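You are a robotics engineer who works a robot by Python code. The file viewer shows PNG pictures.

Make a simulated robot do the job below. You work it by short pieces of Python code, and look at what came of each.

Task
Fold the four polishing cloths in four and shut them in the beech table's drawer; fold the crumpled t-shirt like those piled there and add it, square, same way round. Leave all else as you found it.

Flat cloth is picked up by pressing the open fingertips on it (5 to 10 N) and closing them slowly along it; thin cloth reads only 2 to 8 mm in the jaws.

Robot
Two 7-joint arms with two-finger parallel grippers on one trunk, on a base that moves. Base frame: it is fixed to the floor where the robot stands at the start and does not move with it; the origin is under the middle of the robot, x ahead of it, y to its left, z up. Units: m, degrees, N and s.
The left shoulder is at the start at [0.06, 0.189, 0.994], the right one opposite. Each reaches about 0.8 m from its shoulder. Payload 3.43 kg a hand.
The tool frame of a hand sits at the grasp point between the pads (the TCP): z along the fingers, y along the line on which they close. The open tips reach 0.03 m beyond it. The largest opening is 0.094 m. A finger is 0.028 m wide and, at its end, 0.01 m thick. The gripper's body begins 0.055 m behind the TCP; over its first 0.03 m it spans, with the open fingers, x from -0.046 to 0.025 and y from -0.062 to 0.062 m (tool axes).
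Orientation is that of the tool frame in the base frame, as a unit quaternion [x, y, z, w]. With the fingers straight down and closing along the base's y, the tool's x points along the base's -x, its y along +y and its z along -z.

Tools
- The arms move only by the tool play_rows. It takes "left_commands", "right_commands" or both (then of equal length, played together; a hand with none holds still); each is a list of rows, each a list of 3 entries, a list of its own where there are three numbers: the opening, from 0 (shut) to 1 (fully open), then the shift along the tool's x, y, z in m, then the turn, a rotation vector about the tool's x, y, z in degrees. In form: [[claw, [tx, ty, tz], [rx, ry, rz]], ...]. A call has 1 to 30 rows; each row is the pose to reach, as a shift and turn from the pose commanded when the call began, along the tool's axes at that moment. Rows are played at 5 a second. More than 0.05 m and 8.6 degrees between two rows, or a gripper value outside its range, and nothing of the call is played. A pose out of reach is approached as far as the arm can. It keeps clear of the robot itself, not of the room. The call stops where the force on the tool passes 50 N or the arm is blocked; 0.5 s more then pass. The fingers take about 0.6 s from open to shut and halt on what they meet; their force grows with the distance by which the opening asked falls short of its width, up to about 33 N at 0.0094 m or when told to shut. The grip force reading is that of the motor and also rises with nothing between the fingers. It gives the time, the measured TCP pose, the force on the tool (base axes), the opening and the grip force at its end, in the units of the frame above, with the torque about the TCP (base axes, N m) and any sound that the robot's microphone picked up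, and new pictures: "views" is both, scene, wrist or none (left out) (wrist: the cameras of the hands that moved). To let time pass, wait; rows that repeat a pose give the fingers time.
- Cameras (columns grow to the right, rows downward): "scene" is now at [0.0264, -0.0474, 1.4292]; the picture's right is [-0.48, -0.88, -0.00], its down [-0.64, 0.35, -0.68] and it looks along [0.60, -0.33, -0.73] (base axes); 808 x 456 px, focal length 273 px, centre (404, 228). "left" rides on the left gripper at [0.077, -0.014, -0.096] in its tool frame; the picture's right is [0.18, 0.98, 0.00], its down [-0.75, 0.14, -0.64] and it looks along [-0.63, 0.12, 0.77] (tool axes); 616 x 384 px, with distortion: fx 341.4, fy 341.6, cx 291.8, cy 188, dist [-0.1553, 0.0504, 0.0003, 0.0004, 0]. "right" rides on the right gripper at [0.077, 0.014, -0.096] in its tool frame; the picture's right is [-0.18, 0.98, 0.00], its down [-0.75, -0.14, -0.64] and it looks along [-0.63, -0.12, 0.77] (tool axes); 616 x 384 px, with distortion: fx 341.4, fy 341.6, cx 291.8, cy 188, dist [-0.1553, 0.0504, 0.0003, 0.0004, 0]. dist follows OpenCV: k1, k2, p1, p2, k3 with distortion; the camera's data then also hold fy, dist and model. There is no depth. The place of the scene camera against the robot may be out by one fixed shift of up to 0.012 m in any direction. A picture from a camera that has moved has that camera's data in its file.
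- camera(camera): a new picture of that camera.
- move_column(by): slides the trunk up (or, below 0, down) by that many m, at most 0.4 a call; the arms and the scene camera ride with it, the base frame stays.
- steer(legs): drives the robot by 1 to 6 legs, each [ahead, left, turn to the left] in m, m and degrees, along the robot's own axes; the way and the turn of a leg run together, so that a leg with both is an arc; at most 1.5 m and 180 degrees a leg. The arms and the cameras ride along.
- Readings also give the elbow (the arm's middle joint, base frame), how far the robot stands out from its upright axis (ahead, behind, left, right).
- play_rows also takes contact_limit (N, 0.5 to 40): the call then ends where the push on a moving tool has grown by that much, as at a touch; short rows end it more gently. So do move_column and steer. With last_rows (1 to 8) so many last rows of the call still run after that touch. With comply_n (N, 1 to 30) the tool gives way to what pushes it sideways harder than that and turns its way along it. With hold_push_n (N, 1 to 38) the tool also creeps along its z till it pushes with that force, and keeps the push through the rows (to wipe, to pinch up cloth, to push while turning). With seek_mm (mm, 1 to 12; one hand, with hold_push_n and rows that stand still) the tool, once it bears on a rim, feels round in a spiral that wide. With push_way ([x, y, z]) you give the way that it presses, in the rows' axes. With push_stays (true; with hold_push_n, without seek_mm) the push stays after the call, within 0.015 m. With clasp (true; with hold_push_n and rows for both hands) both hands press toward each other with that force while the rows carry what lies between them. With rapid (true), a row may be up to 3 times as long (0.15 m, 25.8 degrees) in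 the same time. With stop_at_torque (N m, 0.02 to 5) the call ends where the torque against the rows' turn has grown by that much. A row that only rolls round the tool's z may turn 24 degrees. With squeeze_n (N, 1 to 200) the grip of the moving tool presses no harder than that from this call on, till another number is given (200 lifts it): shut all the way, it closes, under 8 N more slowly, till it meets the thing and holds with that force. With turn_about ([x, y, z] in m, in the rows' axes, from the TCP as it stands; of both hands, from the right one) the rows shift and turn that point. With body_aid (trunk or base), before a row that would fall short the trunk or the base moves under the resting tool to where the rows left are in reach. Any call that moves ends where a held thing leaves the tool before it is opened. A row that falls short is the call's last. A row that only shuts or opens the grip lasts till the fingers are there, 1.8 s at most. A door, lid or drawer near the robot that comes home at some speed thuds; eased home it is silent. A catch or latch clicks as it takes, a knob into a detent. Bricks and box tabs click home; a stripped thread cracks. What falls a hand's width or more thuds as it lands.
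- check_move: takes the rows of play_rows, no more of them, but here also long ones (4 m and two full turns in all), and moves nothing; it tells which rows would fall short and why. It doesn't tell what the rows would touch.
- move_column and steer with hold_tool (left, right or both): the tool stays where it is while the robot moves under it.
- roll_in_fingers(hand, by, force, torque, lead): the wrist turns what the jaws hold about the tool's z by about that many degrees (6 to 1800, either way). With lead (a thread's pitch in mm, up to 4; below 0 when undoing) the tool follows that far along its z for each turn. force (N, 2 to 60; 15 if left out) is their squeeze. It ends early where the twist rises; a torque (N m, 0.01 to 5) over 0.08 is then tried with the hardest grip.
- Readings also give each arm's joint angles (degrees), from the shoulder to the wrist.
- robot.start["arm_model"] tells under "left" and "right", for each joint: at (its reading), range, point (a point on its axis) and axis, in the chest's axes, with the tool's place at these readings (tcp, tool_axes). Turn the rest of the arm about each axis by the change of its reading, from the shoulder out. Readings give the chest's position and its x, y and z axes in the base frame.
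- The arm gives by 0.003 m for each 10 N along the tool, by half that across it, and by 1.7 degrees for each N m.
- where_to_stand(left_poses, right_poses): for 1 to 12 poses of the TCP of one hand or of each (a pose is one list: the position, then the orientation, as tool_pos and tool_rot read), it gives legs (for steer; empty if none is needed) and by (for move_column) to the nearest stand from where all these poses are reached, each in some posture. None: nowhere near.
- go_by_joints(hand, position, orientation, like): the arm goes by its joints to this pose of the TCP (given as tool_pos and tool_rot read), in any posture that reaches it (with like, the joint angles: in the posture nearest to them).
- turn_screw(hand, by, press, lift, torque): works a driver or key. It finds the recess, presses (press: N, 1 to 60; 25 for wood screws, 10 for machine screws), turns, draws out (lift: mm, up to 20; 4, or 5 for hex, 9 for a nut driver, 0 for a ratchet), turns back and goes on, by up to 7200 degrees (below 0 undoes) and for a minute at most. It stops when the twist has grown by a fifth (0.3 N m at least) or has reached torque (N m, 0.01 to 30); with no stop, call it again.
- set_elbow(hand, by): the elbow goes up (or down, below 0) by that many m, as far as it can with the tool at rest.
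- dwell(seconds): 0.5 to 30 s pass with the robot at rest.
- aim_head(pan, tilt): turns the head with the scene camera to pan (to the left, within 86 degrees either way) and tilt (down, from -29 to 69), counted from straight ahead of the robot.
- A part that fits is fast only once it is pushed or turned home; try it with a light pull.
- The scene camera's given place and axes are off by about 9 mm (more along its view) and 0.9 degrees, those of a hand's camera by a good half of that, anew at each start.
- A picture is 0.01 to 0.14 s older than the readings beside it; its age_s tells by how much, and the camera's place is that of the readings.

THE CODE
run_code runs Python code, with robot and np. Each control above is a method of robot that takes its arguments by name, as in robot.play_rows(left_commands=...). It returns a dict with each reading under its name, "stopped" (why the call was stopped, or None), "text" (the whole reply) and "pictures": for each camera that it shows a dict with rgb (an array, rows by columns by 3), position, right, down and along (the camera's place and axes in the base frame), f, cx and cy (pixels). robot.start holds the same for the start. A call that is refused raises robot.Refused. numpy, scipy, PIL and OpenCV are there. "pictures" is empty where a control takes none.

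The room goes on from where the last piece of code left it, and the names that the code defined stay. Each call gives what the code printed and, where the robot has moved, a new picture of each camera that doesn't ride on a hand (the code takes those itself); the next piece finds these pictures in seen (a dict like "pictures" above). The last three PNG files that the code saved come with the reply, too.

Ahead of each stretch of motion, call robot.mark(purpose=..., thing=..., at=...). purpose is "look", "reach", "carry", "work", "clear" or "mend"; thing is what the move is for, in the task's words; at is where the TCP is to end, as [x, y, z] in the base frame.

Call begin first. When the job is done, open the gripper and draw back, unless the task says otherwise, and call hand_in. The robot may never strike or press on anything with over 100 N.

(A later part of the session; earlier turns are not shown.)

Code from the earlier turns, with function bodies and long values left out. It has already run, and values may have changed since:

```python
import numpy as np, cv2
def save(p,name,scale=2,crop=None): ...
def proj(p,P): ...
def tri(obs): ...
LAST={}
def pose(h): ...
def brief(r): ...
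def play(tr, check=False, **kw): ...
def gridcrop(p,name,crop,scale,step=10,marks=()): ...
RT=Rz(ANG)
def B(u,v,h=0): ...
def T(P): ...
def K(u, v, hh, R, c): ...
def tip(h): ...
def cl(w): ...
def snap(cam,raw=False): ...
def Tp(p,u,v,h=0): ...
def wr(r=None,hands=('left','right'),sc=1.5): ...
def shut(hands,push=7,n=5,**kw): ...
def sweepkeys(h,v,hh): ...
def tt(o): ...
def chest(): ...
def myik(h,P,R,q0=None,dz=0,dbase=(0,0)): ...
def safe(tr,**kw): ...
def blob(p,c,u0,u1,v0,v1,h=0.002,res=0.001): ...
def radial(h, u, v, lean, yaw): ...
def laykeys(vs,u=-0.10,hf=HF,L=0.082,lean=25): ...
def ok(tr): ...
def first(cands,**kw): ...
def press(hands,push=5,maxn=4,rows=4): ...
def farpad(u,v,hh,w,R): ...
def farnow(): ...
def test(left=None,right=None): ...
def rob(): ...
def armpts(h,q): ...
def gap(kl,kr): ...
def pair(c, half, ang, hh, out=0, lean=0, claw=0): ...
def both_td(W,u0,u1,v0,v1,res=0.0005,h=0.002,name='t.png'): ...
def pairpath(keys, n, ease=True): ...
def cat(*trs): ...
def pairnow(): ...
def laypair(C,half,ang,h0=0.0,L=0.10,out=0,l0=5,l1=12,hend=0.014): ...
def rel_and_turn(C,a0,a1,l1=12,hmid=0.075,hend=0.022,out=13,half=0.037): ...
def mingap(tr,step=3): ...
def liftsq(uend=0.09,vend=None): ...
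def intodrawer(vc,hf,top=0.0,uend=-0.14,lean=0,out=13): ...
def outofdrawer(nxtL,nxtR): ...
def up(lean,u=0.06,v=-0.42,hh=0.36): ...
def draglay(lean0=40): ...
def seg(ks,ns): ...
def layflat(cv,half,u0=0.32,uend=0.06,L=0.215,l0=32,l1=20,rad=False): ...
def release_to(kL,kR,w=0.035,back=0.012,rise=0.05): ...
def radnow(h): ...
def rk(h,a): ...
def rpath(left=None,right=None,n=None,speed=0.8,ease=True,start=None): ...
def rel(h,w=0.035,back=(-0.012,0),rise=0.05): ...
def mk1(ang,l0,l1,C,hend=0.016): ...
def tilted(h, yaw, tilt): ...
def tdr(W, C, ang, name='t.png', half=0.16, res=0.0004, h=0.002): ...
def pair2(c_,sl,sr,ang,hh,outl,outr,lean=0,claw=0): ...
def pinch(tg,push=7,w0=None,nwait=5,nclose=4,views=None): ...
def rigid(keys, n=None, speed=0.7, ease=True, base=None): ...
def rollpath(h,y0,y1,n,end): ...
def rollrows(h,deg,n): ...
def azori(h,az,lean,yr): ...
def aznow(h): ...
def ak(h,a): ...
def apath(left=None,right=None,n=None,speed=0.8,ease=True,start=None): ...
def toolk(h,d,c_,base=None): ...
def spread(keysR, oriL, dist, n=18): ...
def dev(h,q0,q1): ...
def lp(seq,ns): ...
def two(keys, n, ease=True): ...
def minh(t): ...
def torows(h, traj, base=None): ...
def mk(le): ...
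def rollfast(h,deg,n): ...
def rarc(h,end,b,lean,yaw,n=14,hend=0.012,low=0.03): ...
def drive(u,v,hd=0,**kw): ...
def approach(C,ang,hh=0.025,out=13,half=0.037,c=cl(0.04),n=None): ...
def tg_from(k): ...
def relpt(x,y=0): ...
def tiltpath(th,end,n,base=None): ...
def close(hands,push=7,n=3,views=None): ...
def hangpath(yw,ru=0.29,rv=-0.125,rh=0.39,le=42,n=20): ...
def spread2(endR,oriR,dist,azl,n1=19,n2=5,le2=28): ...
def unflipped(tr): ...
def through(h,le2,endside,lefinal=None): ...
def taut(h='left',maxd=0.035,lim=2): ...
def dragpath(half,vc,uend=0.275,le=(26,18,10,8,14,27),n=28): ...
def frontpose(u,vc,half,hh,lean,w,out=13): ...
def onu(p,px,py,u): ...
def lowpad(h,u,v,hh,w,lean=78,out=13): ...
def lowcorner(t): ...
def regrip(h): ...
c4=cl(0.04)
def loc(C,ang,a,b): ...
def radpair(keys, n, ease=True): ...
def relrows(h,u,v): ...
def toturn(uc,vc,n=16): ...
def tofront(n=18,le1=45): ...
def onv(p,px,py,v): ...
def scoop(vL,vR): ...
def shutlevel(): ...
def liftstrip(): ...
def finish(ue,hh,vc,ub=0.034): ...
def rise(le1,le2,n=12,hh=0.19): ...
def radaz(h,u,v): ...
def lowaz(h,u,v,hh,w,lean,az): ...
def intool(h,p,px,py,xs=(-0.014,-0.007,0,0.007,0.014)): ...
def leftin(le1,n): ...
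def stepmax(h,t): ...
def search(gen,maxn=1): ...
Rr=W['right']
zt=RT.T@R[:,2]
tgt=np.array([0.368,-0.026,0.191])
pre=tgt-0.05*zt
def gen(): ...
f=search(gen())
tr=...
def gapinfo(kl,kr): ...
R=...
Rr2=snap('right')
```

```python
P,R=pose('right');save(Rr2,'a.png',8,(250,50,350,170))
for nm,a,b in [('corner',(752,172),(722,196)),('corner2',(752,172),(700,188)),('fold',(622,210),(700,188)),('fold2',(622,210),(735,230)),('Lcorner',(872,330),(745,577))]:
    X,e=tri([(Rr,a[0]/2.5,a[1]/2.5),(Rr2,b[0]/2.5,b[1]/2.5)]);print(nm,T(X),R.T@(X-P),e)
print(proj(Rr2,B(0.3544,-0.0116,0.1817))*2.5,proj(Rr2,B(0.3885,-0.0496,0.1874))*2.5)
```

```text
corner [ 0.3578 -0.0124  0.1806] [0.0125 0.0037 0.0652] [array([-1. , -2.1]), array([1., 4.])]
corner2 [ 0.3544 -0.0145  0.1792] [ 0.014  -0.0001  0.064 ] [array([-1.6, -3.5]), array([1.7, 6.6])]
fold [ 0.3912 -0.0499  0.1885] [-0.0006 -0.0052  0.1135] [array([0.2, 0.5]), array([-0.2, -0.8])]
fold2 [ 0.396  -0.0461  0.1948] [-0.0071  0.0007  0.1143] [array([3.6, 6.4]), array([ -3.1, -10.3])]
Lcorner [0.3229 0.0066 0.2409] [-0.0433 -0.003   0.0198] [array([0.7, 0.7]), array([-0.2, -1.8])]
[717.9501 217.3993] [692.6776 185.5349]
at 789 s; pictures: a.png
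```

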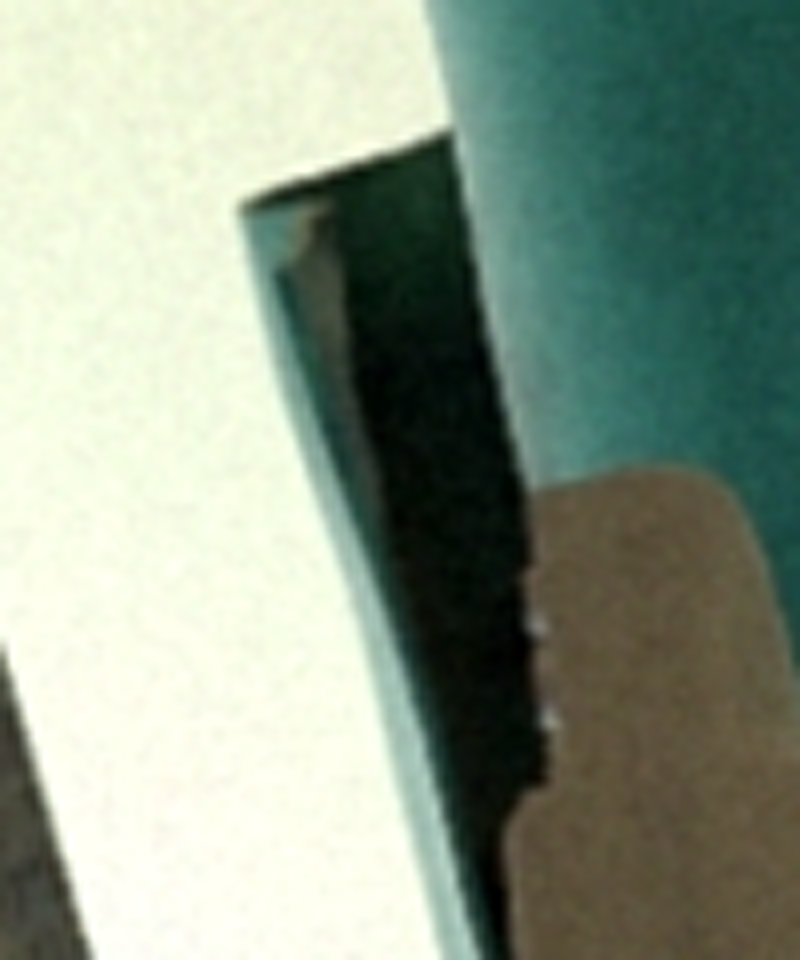

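```python
c=cl(0.021)
rows=[toolk('right',d,c_) for d,c_ in (([0,-0.001,0.008],cl(0.024)),([0,-0.001,0.02],c),([-0.001,-0.001,0.032],c),([-0.002,-0.001,0.043],c),([-0.002,-0.001,0.052],c))]
robot.mark(purpose='reach',thing='teal polishing cloth (the next corner)',at=[float(x) for x in rows[-1][0]])
r=safe({'right':rows});Rr3=snap('right');save(Rr3,'a.png',5,(180,40,420,240));S1=snap('scene');gridcrop(S1,'s.png',(360,120,450,210),9)
```

```text
t=791.8 stop=None 
 left p=[ 0.9818 -0.0428  1.2022] F=[0.2, -0.3, 0.7] w=0.0020 g=33.5 q=[-34.3, 35.6, 1.5, 77.1, 123.4, -60.9, -143.7]
 right p=[ 0.9929 -0.0706  0.9977] F=[-0.3, 1.1, 0.4] w=0.0191 g=0.0 q=[-39.1, 65.3, 18.1, 63.8, 82.6, -78.5, -32.4] 
 base [0.4031, -0.0112, -4.4] chest [0.4025, -0.0133, 1.1778] out [0.63, 0.26, 0.28, 0.28] right joints allow a turn about the tool's z of: [220.0, -140.0]
tips [0.3507 0.0315 0.381 ] [ 0.3695 -0.0277  0.1927]
at 793 s; pictures: scene, a.png, s.png
```

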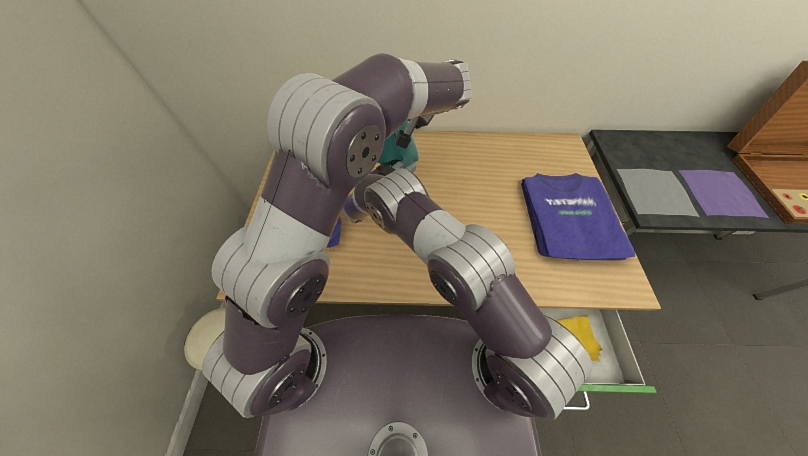

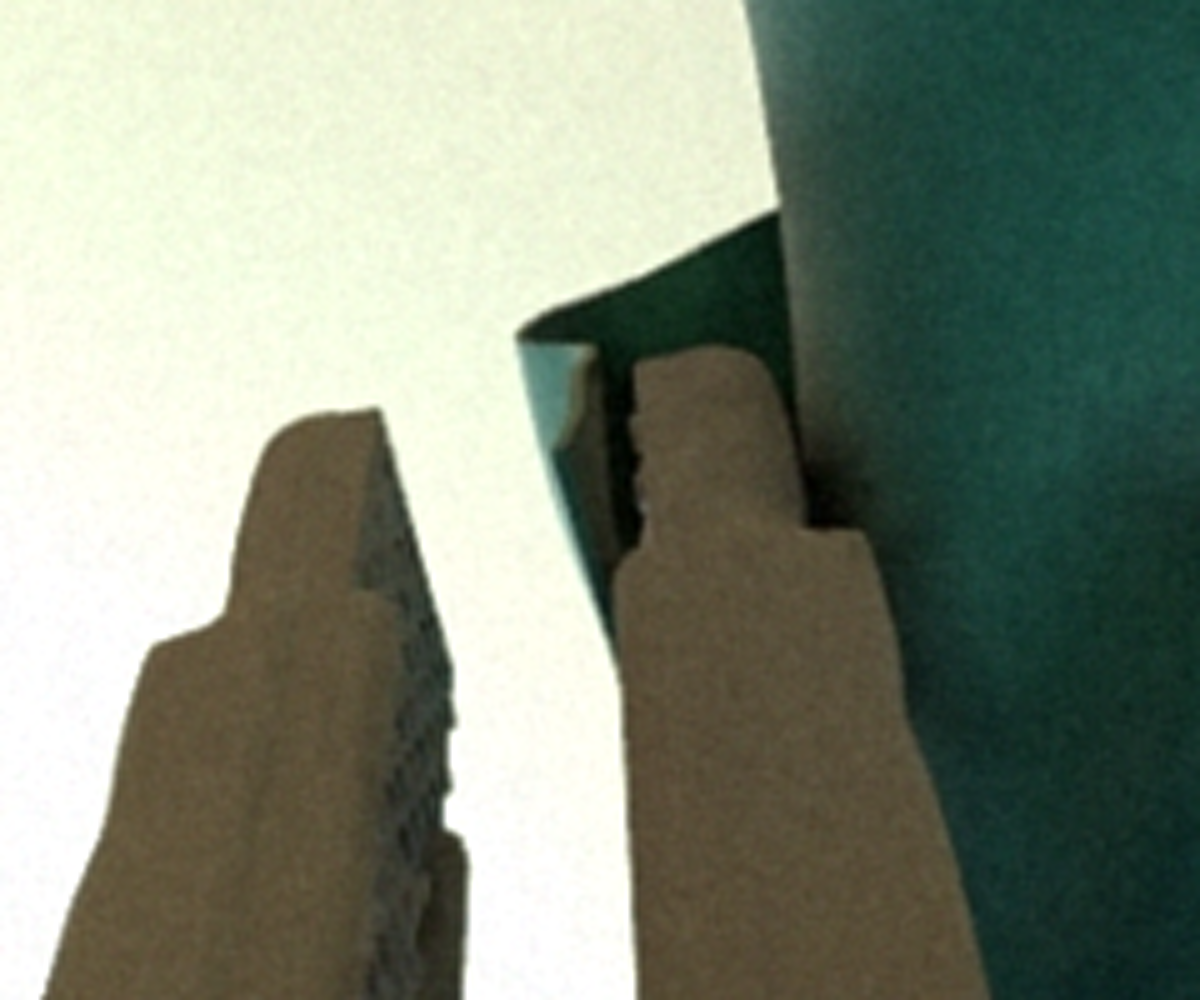

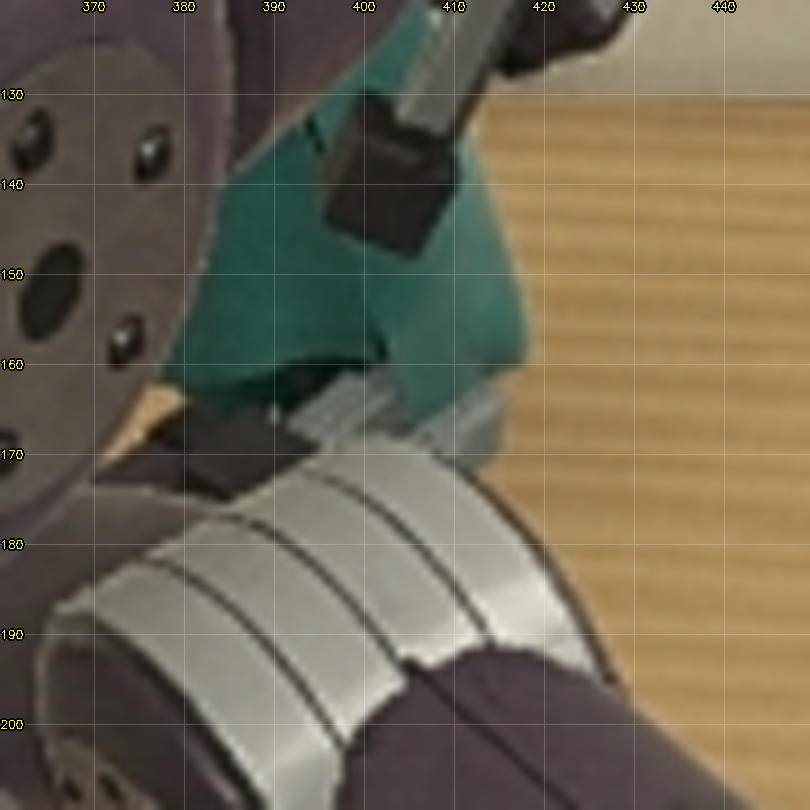

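```python
rows=[toolk('right',d,c_) for d,c_ in (([0.001,0.001,0.001],cl(0.0135)),([0.001,0.002,0.0015],cl(0.0075)),([0.002,0.003,0.002],0),([0.002,0.003,0.0025],0),([0.002,0.003,0.003],0))]
r=play({'right':rows});brief(r)
if r['right_finger_force']<25: r=regrip('right')
print(np.round(aznow('left'),3),np.round(aznow('right'),3))
save(snap('right'),'a.png',2)
```

```text
t=793.8 stop=None 
 left p=[ 0.9818 -0.0428  1.2022] F=[0.1, -0.4, 0.8] w=0.0020 g=33.4 q=[-34.4, 35.6, 1.5, 77.1, 123.4, -60.9, -143.7]
 right p=[ 0.9966 -0.0702  0.9952] F=[-0.3, 1.3, 0.5] w=0.0020 g=33.0 q=[-38.9, 66.4, 17.6, 62.6, 82.7, -78.3, -33.1] 
 base [0.4031, -0.0112, -4.4] chest [0.4025, -0.0133, 1.1778] out [0.63, 0.26, 0.28, 0.28] right joints allow a turn about the tool's z of: [220.0, -140.0]
[ 0.351  0.031  0.381 37.693 50.277 27.73   0.   ] [  0.373  -0.027   0.19  -38.026  84.04  -90.09    0.   ]
at 794 s; pictures: scene, a.png
```

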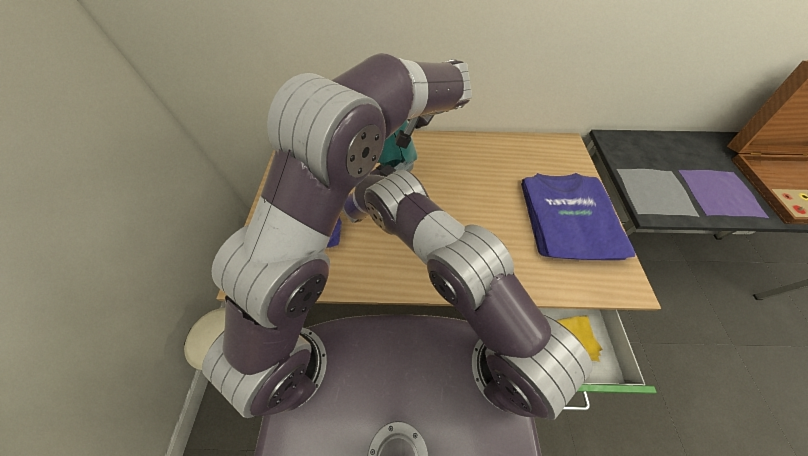

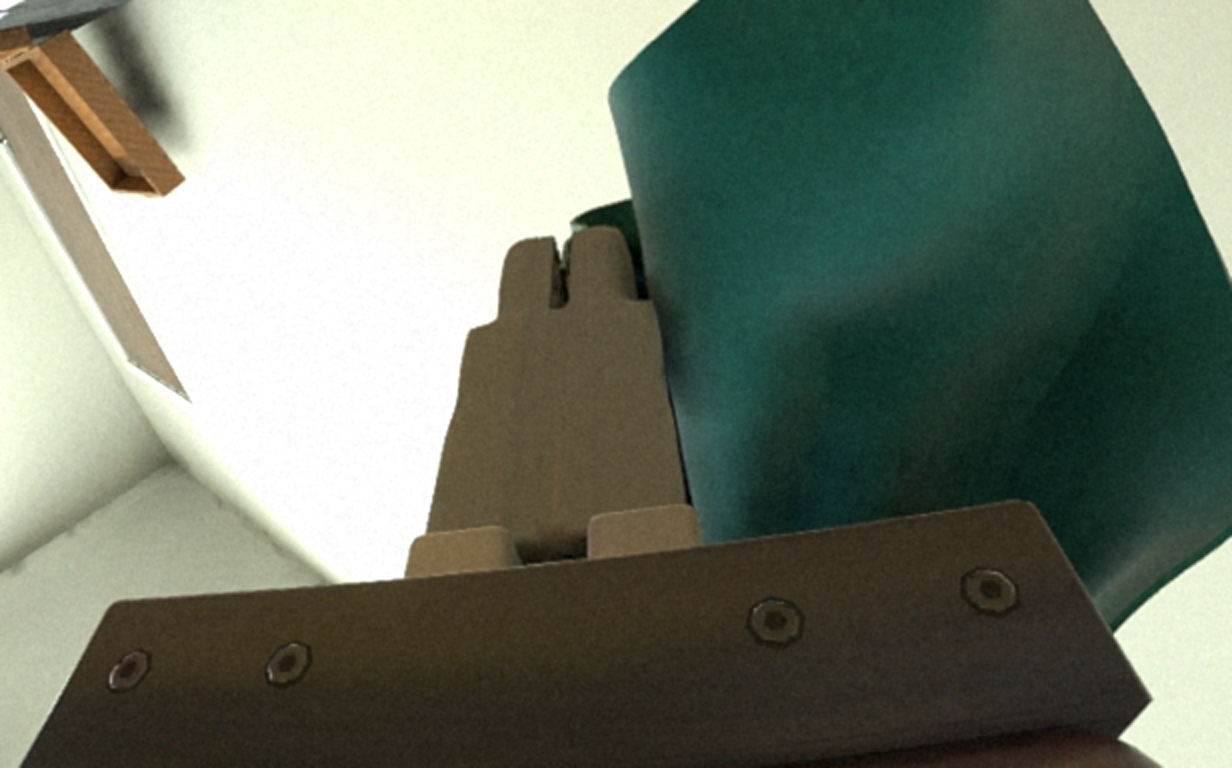

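```python
def spread2(mid1,oL,oR,dist,n,lag=1.0):
    a,b=aznow('left'),aznow('right');d0=np.array(a[:3])-b[:3];r0=np.linalg.norm(d0);d1=np.array([0,1,0.]);om=np.arccos(d0@d1/r0);m0=(np.array(a[:3])+b[:3])/2
    oL=np.array([a[3:6]]+oL,float);oR=np.array([b[3:6]]+oR,float);L=[];R=[]
    for t in np.arange(1,n+1)/n:
        t=0.5*t+0.5*(3*t*t-2*t**3);s=t**lag
        d=(np.sin((1-s)*om)*d0/r0+np.sin(s*om)*d1)/np.sin(om)*(r0+(dist-r0)*min(1,3*t));m=m0+(np.array(mid1)-m0)*t
        f=lambda o:[np.interp(t,np.linspace(0,1,len(o)),o[:,j]) for j in range(3)]
        L.append(ak('left',[*(m+d/2),*f(oL),0]));R.append(ak('right',[*(m-d/2),*f(oR),0]))
    return {'left':L,'right':R}
mid=(0.24,0.0,0.30);aL=radaz('left',0.24,0.094);aR=radaz('right',0.24,-0.094);print(aL,aR)
def gen():
    for lag in (1.0,1.3):
        for n in (24,28):
            yield (lag,n),spread2(mid,[[14,60,26],[-6,64,20],[aL,58,-aL]],[[-8,78,-72],[14,68,-42],[aR,58,-aR]],0.188,n,lag)
f=search(gen())
if f: tr=f[0][1];print([gap(tr['left'][i],tr['right'][i])[0] for i in range(0,len(tr['left']),3)],gap(tr['left'][-1],tr['right'][-1]))
```

```text
-12.161668556890879 12.822099013802843
found []
at 794 s; pictures: scene
```

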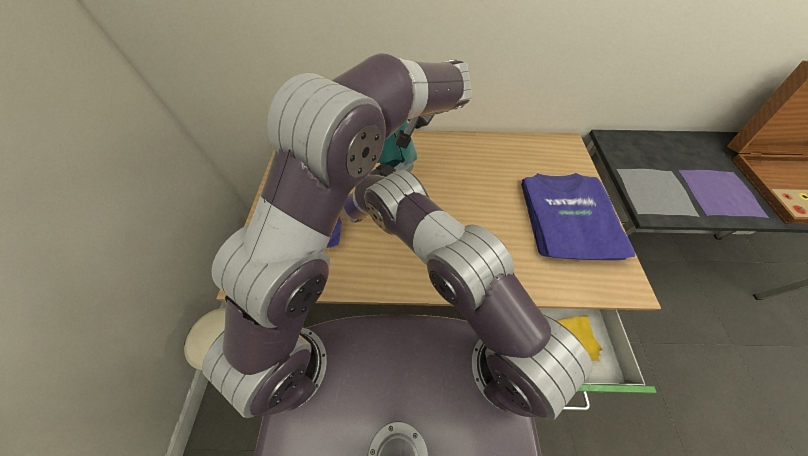

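```python
tr=spread2(mid,[[14,60,26],[-6,64,20],[aL,58,-aL]],[[-8,78,-72],[14,68,-42],[aR,58,-aR]],0.188,24,1.0)
print(stepmax('left',tr['left']),stepmax('right',tr['right']),ok(tr)[1])
ql=qr=None
for i in range(0,24,2):
    ql=myik('left',*tr['left'][i][:2],q0=ql)[0];qr=myik('right',*tr['right'][i][:2],q0=qr)[0]
    A_,B_=armpts('left',ql),armpts('right',qr);d=min((np.linalg.norm(a-b)-ra-rb,i_,j) for i_,(a,ra) in enumerate(A_) for j,(b,rb) in enumerate(B_))
    print(i,ql,qr,np.round(d,3))
```

```text
0.4426246567764021 0.7885144334189711 left hand would fall short: row 7, 8, 9 (row 7: the arm would meet the other arm; short by 0.003 m and 1.0 degrees; the last pose is in reach with the trunk moved by -0.1 m; with body_aid the robot looks for a place from which the rows are in reach)
0 [ -34.   34.    3.   79.  122.  -59. -143.] [-38.  63.  19.  66.  80. -77. -32.] [ 0.041 28.    13.   ]
2 [ -34.   29.    6.   86.  116.  -53. -140.] [-37.  57.  23.  75.  74. -74. -29.] [ 0.027 17.     6.   ]
4 [ -33.   23.    9.   93.  107.  -47. -134.] [-36.  49.  27.  85.  64. -72. -26.] [ 0.001 18.     6.   ]
6 [ -32.   17.   14.  101.   94.  -41. -126.] [-33.  42.  31.  94.  52. -71. -24.] [-0.016 18.     6.   ]
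8 [ -30.   10.   21.  107.   77.  -37. -114.] [-28.  35.  33. 103.  38. -70. -25.] [-0.014 20.    13.   ]
10 [ -27.    4.   27.  110.   61.  -33. -105.] [-23.  29.  34. 111.  25. -68. -31.] [ 0.038 20.    13.   ]
12 [-23.  -2.  34. 113.  41. -32. -94.] [-18.  23.  33. 117.  12. -65. -39.] [ 0.075 30.    29.   ]
14 [-18.  -6.  39. 115.  21. -33. -82.] [-12.  18.  32. 122.  -1. -60. -47.] [ 0.1 30.  29. ]
16 [-16.  -8.  40. 117.  13. -32. -80.] [-11.  13.  30. 126.  -2. -54. -55.] [ 0.11 30.   29.  ]
18 [-15.  -9.  41. 118.   8. -32. -79.] [-11.   9.  28. 129.  -2. -48. -63.] [ 0.115 30.    29.   ]
20 [-14. -10.  42. 119.   4. -31. -78.] [-11.   6.  26. 131.  -1. -43. -69.] [ 0.123 30.    29.   ]
22 [-13. -11.  43. 120.   1. -30. -78.] [-12.   3.  24. 133.  -0. -38. -75.] [ 0.128 30.    29.   ]
at 794 s; pictures: scene
```

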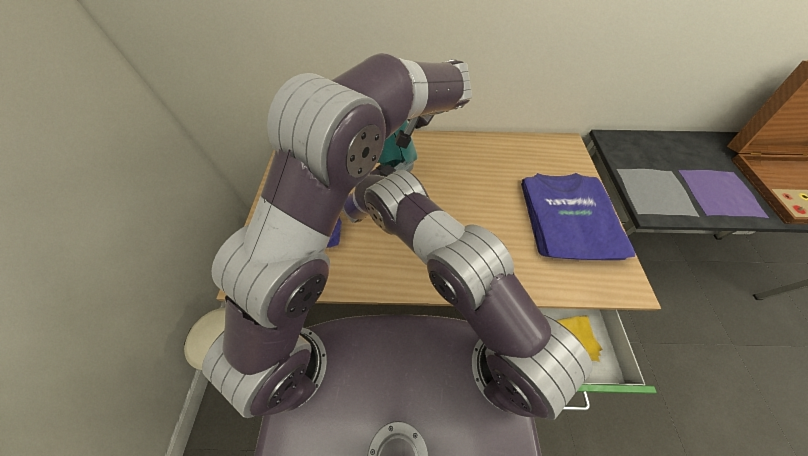

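```python
def spread2(mid1,oL,oR,dist,n,lag=1.0,mlag=1.0):
    a,b=aznow('left'),aznow('right');d0=np.array(a[:3])-b[:3];r0=np.linalg.norm(d0);d1=np.array([0,1,0.]);om=np.arccos(d0@d1/r0);m0=(np.array(a[:3])+b[:3])/2
    oL=np.array([a[3:6]]+oL,float);oR=np.array([b[3:6]]+oR,float);L=[];R=[]
    for t in np.arange(1,n+1)/n:
        t=0.5*t+0.5*(3*t*t-2*t**3);s=t**lag
        d=(np.sin((1-s)*om)*d0/r0+np.sin(s*om)*d1)/np.sin(om)*(r0+(dist-r0)*min(1,3*t));m=m0+(np.array(mid1)-m0)*t**mlag
        f=lambda o:[np.interp(t,np.linspace(0,1,len(o)),o[:,j]) for j in range(3)]
        L.append(ak('left',[*(m+d/2),*f(oL),0]));R.append(ak('right',[*(m-d/2),*f(oR),0]))
    return {'left':L,'right':R}
def gaps(tr,step=2):
    ql=qr=None;o=[]
    for i in range(0,len(tr['left']),step):
        ql=myik('left',*tr['left'][i][:2],q0=ql)[0];qr=myik('right',*tr['right'][i][:2],q0=qr)[0]
        A_,B_=armpts('left',ql),armpts('right',qr);o.append(round(float(min(np.linalg.norm(a-b)-ra-rb for a,ra in A_ for b,rb in B_)),3))
    return o,ql,qr
for oL,oR,ml in [([[0,62,28],[-16,64,22],[aL,58,-aL]],[[-24,84,-84],[6,76,-55],[aR,58,-aR]],2),([[5,62,28],[-20,64,24],[aL,58,-aL]],[[-10,86,-84],[16,76,-55],[aR,58,-aR]],2.5),([[-5,64,28],[-22,64,24],[aL,58,-aL]],[[-30,86,-86],[4,78,-58],[aR,58,-aR]],2.5)]:
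    tr=spread2(mid,oL,oR,0.188,26,1.0,ml);print(stepmax('left',tr['left']),stepmax('right',tr['right']),ok(tr)[1][:100],gaps(tr))
```

```text
0.6122374045783929 0.7726590782222461 every row is in reach ([0.049, 0.038, 0.018, 0.002, -0.003, 0.024, 0.074, 0.091, 0.108, 0.109, 0.121, 0.121, 0.13], array([-12., -14.,  48., 116.,  -1., -28., -77.]), array([-12.,   4.,  24., 132.,   1., -39., -75.]))
0.5384725968341959 0.7265782795894219 every row is in reach ([0.053, 0.039, 0.013, 0.002, 0.006, 0.052, 0.09, 0.111, 0.129, 0.126, 0.121, 0.127, 0.126], array([-12., -11.,  44., 118.,  -2., -30., -76.]), array([-12.,   2.,  26., 131.,  -1., -38., -74.]))
0.6959039615135177 0.8115502512673568 every row is in reach ([0.043, 0.04, 0.022, 0.005, 0.0, 0.029, 0.084, 0.096, 0.109, 0.119, 0.116, 0.121, 0.128], array([-12., -12.,  46., 117.,  -2., -29., -76.]), array([-12.,   5.,  22., 133.,   1., -40., -75.]))
at 794 s; pictures: scene
```

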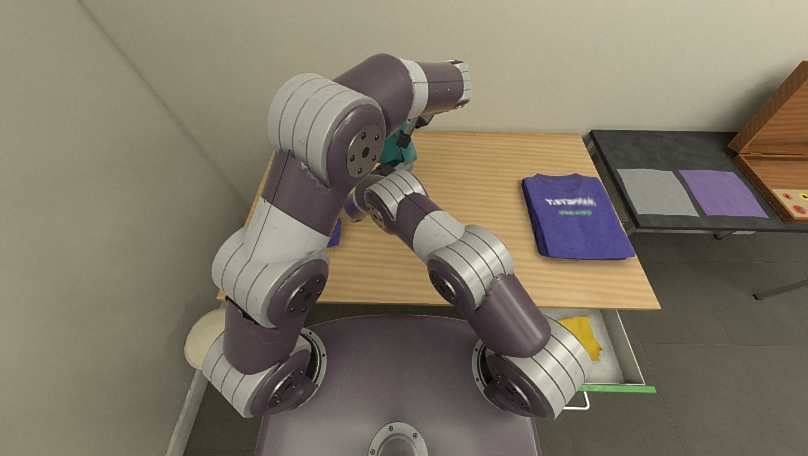

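```python
best=None
for oL,oR,lag,ml in [([[8,54,28],[-18,60,24],[-16,62,18],[aL,58,-aL]],[[-38,86,-90],[-18,84,-82],[8,74,-50],[aR,58,-aR]],1.8,2.5),([[5,55,28],[-22,58,24],[-18,62,18],[aL,58,-aL]],[[-36,88,-90],[-18,86,-82],[8,74,-50],[aR,58,-aR]],1.4,3)]:
    tr=spread2(mid,oL,oR,0.188,28,lag,ml);g=gaps(tr);o=ok(tr);print(stepmax('left',tr['left']),stepmax('right',tr['right']),o[1][:100],g)
    if o[0] and (best is None or min(g[0])>best[0]): best=(min(g[0]),tr)
```

```text
0.5989116592213043 0.9334616262228816 every row is in reach ([0.056, 0.046, 0.042, 0.043, 0.025, 0.028, 0.043, 0.073, 0.095, 0.109, 0.113, 0.12, 0.119, 0.127], array([-12., -14.,  48., 115.,  -1., -28., -77.]), array([-12.,   4.,  23., 132.,   0., -40., -74.]))
0.6115841772054021 0.9359116074807515 every row is in reach ([0.054, 0.045, 0.037, 0.037, 0.032, 0.038, 0.068, 0.098, 0.107, 0.117, 0.124, 0.121, 0.128, 0.133], array([ -11.,  -18.,   53.,  100.,   93.,    2., -172.]), array([-12.,   5.,  23., 133.,   0., -40., -74.]))
at 794 s; pictures: scene
```

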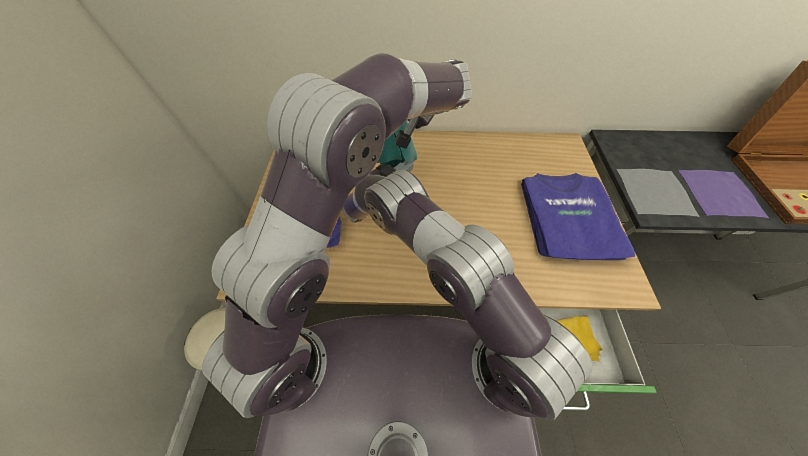

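```python
tr=spread2(mid,[[8,55,28],[-17,63,24],[-15,63,18],[aL,58,-aL]],[[-38,86,-90],[-18,84,-82],[8,74,-50],[aR,58,-aR]],0.188,29,1.8,2.5)
robot.mark(purpose='work',thing='teal polishing cloth (spread it)',at=[float(x) for x in tr['right'][-1][0]])
r=safe(tr,views='wrist');W=wr(r)
```

```text
t=800.7 stop=None 
 left p=[0.8709 0.0476 1.1176] F=[-0.2, -0.5, 0.7] w=0.0020 g=33.1 q=[-12.9, -18.9, 54.1, 113.0, 0.4, -26.2, -77.8]
 right p=[ 0.8541 -0.1497  1.1181] F=[-0.3, 1.1, 0.2] w=0.0020 g=32.8 q=[-12.4, 1.2, 24.8, 132.1, 0.3, -36.3, -77.0] 
 base [0.4031, -0.0112, -4.4] chest [0.4008, -0.0135, 1.178] out [0.5, 0.26, 0.27, 0.27] left joints allow a turn about the tool's z of: [90.0, -250.0] right joints allow a turn about the tool's z of: [250.0, -90.0]
tips [0.239  0.0924 0.2997] [ 0.2394 -0.0946  0.3003]
at 801 s; pictures: scene, w.png
```

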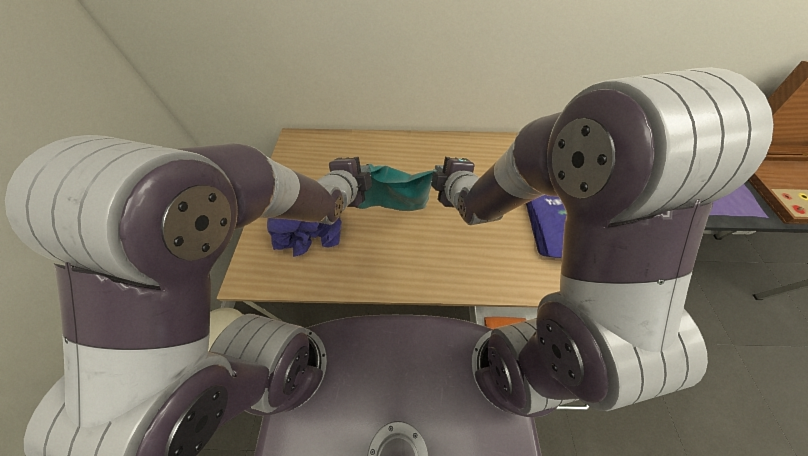

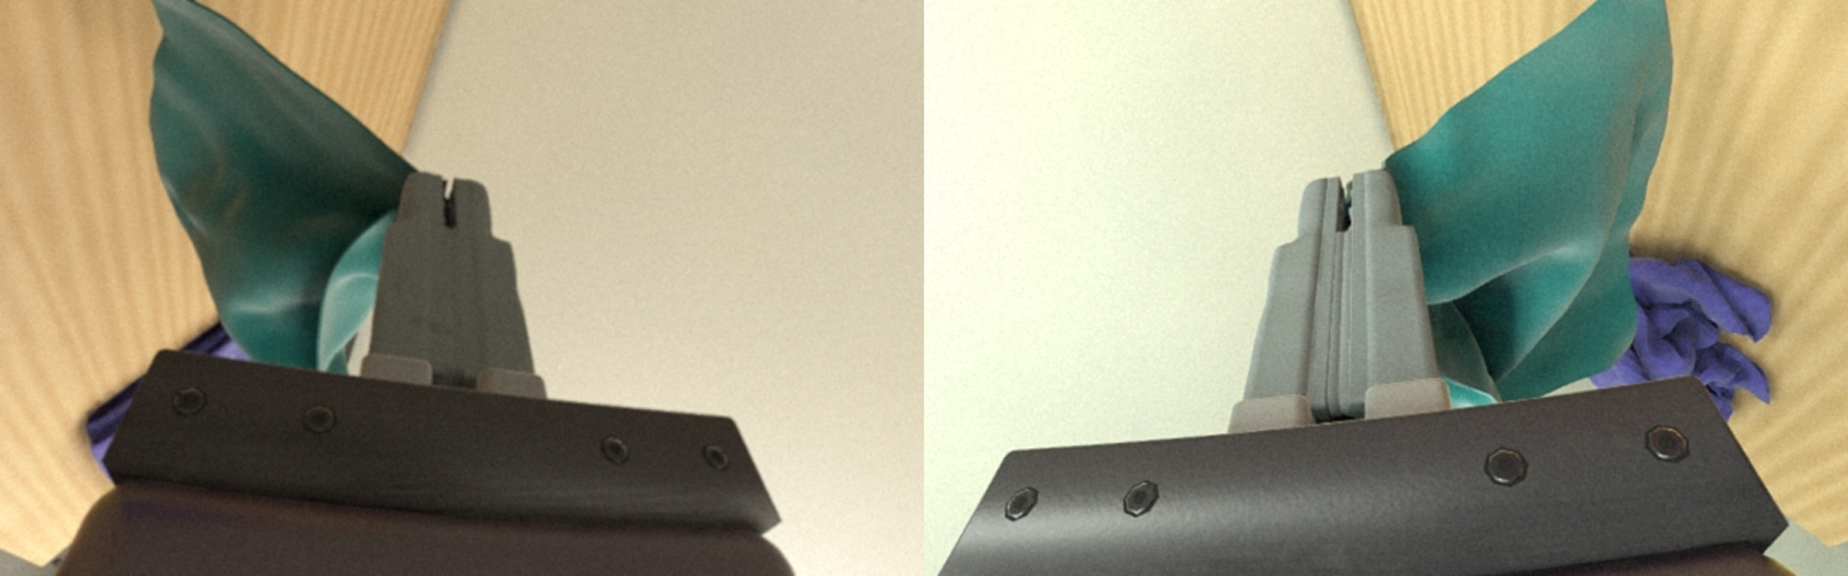

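```python
def gen():
    for n in (7,8,6,10):
        for hh in (0.29,0.285,0.3):
            yield (n,hh),radpair([[0.225,0.0,0.1,0,hh,24,0]],n)
f=search(gen())
r=safe(f[0][1]);r=taut();W=wr()
```

```text
found [(7, 0.29)]
t=803.6 stop=None 
 left p=[0.87   0.0524 1.12  ] F=[0.1, -1.0, 0.7] w=0.0020 g=32.7 q=[-12.3, -3.3, 33.8, 100.5, -0.2, 24.8, -78.3]
 right p=[ 0.8534 -0.152   1.12  ] F=[-0.1, 1.2, 0.1] w=0.0020 g=32.9 q=[-12.1, 8.4, 12.3, 114.4, -0.5, 21.0, -76.7] 
 base [0.4031, -0.0112, -4.4] chest [0.4013, -0.0136, 1.1817] out [0.49, 0.26, 0.27, 0.27] left joints allow a turn about the tool's z of: [90.0, -250.0] right joints allow a turn about the tool's z of: [250.0, -90.0]
tips [0.2247 0.1    0.2906] [ 0.2259 -0.1     0.2906]
taut True 0.21536769064642167 [-0.3, -2.5, 0.8] 0.002 0.002
at 806 s; pictures: scene, w.png
```

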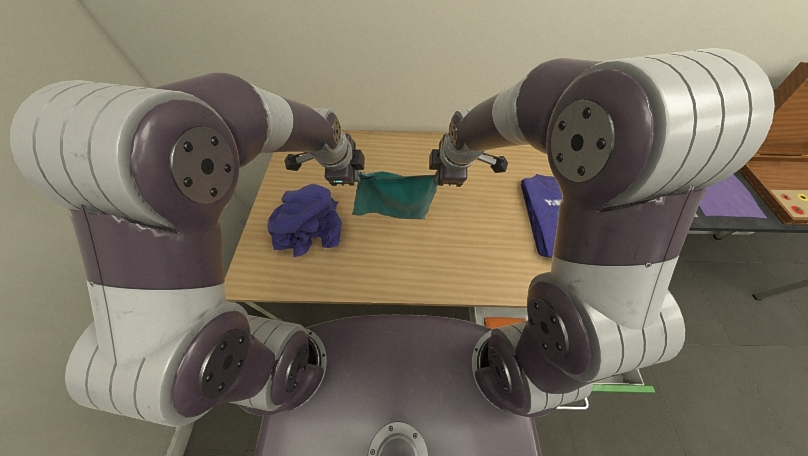

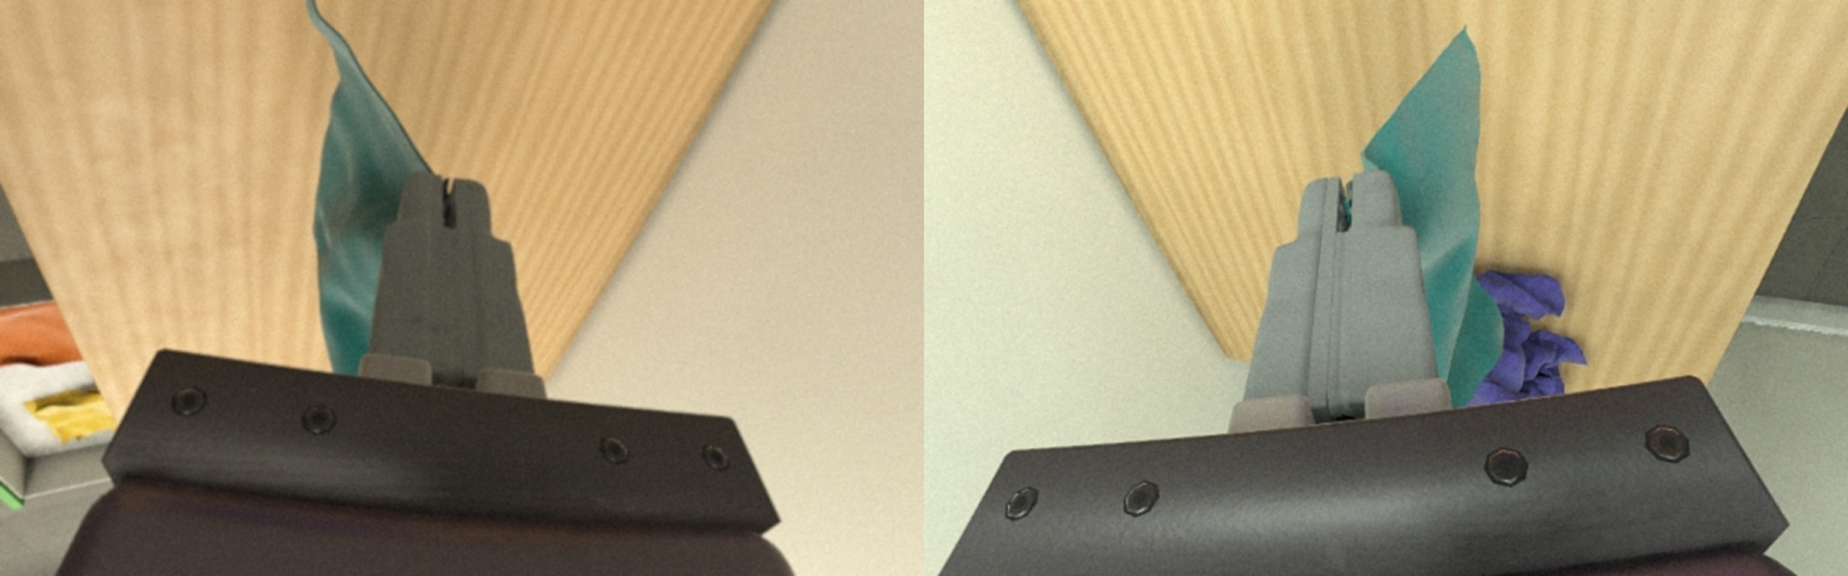

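```python
robot.mark(purpose='work',thing='teal polishing cloth (spread it)',at=[float(x) for x in B(0.275,-0.155,0.055)])
r=drive(-0.40,-0.05)
hf=pairnow()[2]-0.002
r=first([dragpath(hf,-0.05),dragpath(hf,-0.05,le=(26,20,14,12,16,27)),dragpath(hf,-0.05,le=(22,10,2,2,10,27))],views='wrist')
W=wr(r);S1=snap('scene');W['scene']=S1
both_td(W,0.0,0.36,-0.22,0.12,res=0.0006,h=0.003)
```

```text
stopped None rob [-0.4056 -0.0526  0.5   ]
variant 0
t=815.0 stop=None 
 left p=[0.9148 0.0038 0.8546] F=[0.0, -0.5, 0.7] w=0.0020 g=33.0 q=[-8.2, 64.5, 24.6, 46.5, -0.4, 17.4, -82.1]
 right p=[ 0.8963 -0.2105  0.8543] F=[-0.2, 1.3, 0.3] w=0.0020 g=33.1 q=[-7.3, 69.1, 11.0, 59.3, -0.5, 13.6, -81.8] 
 base [0.2405, -0.0482, -4.5] chest [0.2466, -0.0495, 1.1724] out [0.69, 0.26, 0.26, 0.26] left joints allow a turn about the tool's z of: [90.0, -250.0] right joints allow a turn about the tool's z of: [250.0, -90.0]
tips [0.2751 0.0562 0.0258] [ 0.2753 -0.1553  0.0255]
at 815 s; pictures: scene, w.png, t.png
```

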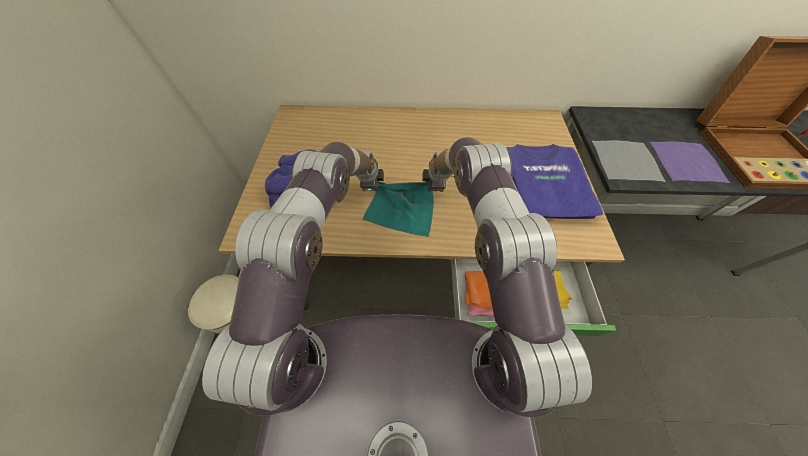

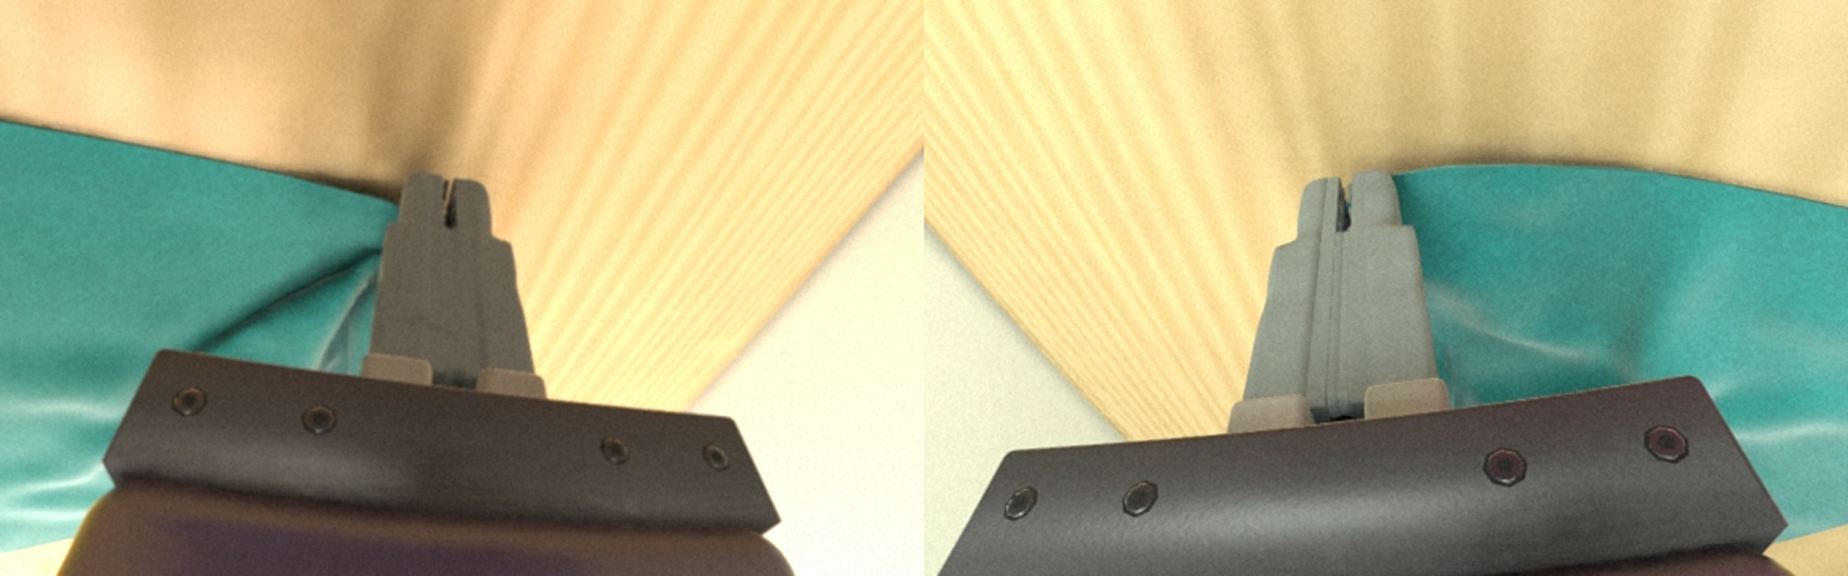

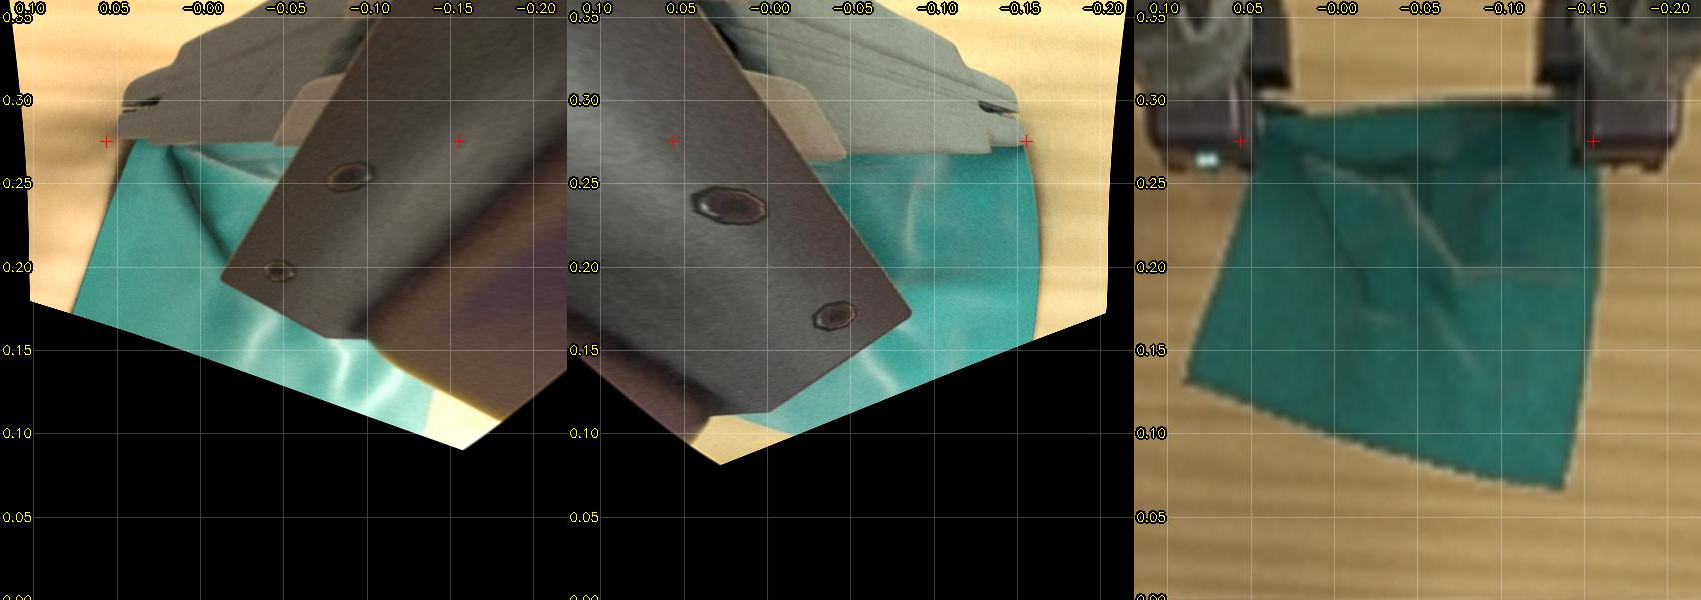

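```python
NL=Tp(S1,0,0) if 0 else np.array([0.131,0.087]);NR=np.array([0.066,-0.137])
e=(NL-NR)/np.linalg.norm(NL-NR);ang=np.degrees(np.arctan2(-e[0],e[1]));nin=np.array([e[1],-e[0]]);print(ang,nin)
pl=NL-0.014*e+0.016*nin;pr=NR+0.014*e+0.016*nin
c=cl(0.028)
a=rpath(left=[[0.278,0.056,0.015,27,0,0],[0.283,0.057,0.017,27,0,c],[0.293,0.058,0.03,28,0,c]],right=[[0.278,-0.155,0.015,27,0,0],[0.283,-0.155,0.017,27,0,c],[0.293,-0.156,0.03,28,0,c]],n=6,ease=False)
st={'left':[0.293,0.058,0.03,28,0,c],'right':[0.293,-0.156,0.03,28,0,c]}
b=rpath(left=[[0.275,0.06,0.065,25,-2,c4],[0.19,0.068,0.07,10,-10,c4],[*pl,0.045,0,ang,c4]],right=[[0.275,-0.15,0.065,25,-2,c4],[0.15,-0.135,0.07,10,-10,c4],[*pr,0.045,0,ang,c4]],n=12,start=st)
robot.mark(purpose='mend',thing='teal polishing cloth (tucked corner)',at=[float(x) for x in b['right'][-1][0]])
r=safe(cat(a,b),views='wrist');W=wr(r);S1=snap('scene');W['scene']=S1
C=(NL+NR)/2;tdr(W,C,ang,half=0.15,res=0.0005);gridcrop(S1,'s.png',(350,160,460,250),8)
```

```text
-16.181596245182583 [ 0.9604 -0.2787]
t=819.1 stop=None 
 left p=[0.7966 0.025  0.8768] F=[0.0, -0.9, 0.6] w=0.0383 g=0.1 q=[-8.7, 52.0, 26.8, 61.0, -0.1, 39.9, -98.6]
 right p=[ 0.7219 -0.1656  0.8768] F=[-0.5, 0.8, 0.4] w=0.0383 g=0.1 q=[-14.3, 48.6, 19.0, 84.6, -0.2, 27.6, -58.7] 
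 base [0.2405, -0.0482, -4.5] chest [0.2462, -0.0491, 1.1724] out [0.6, 0.26, 0.26, 0.27] left joints allow a turn about the tool's z of: [70.0, -270.0] right joints allow a turn about the tool's z of: [230.0, -110.0]
tips [0.1422 0.0687 0.0448] [ 0.0844 -0.1276  0.0448]
at 819 s; pictures: scene, w.png, t.png, s.png
```

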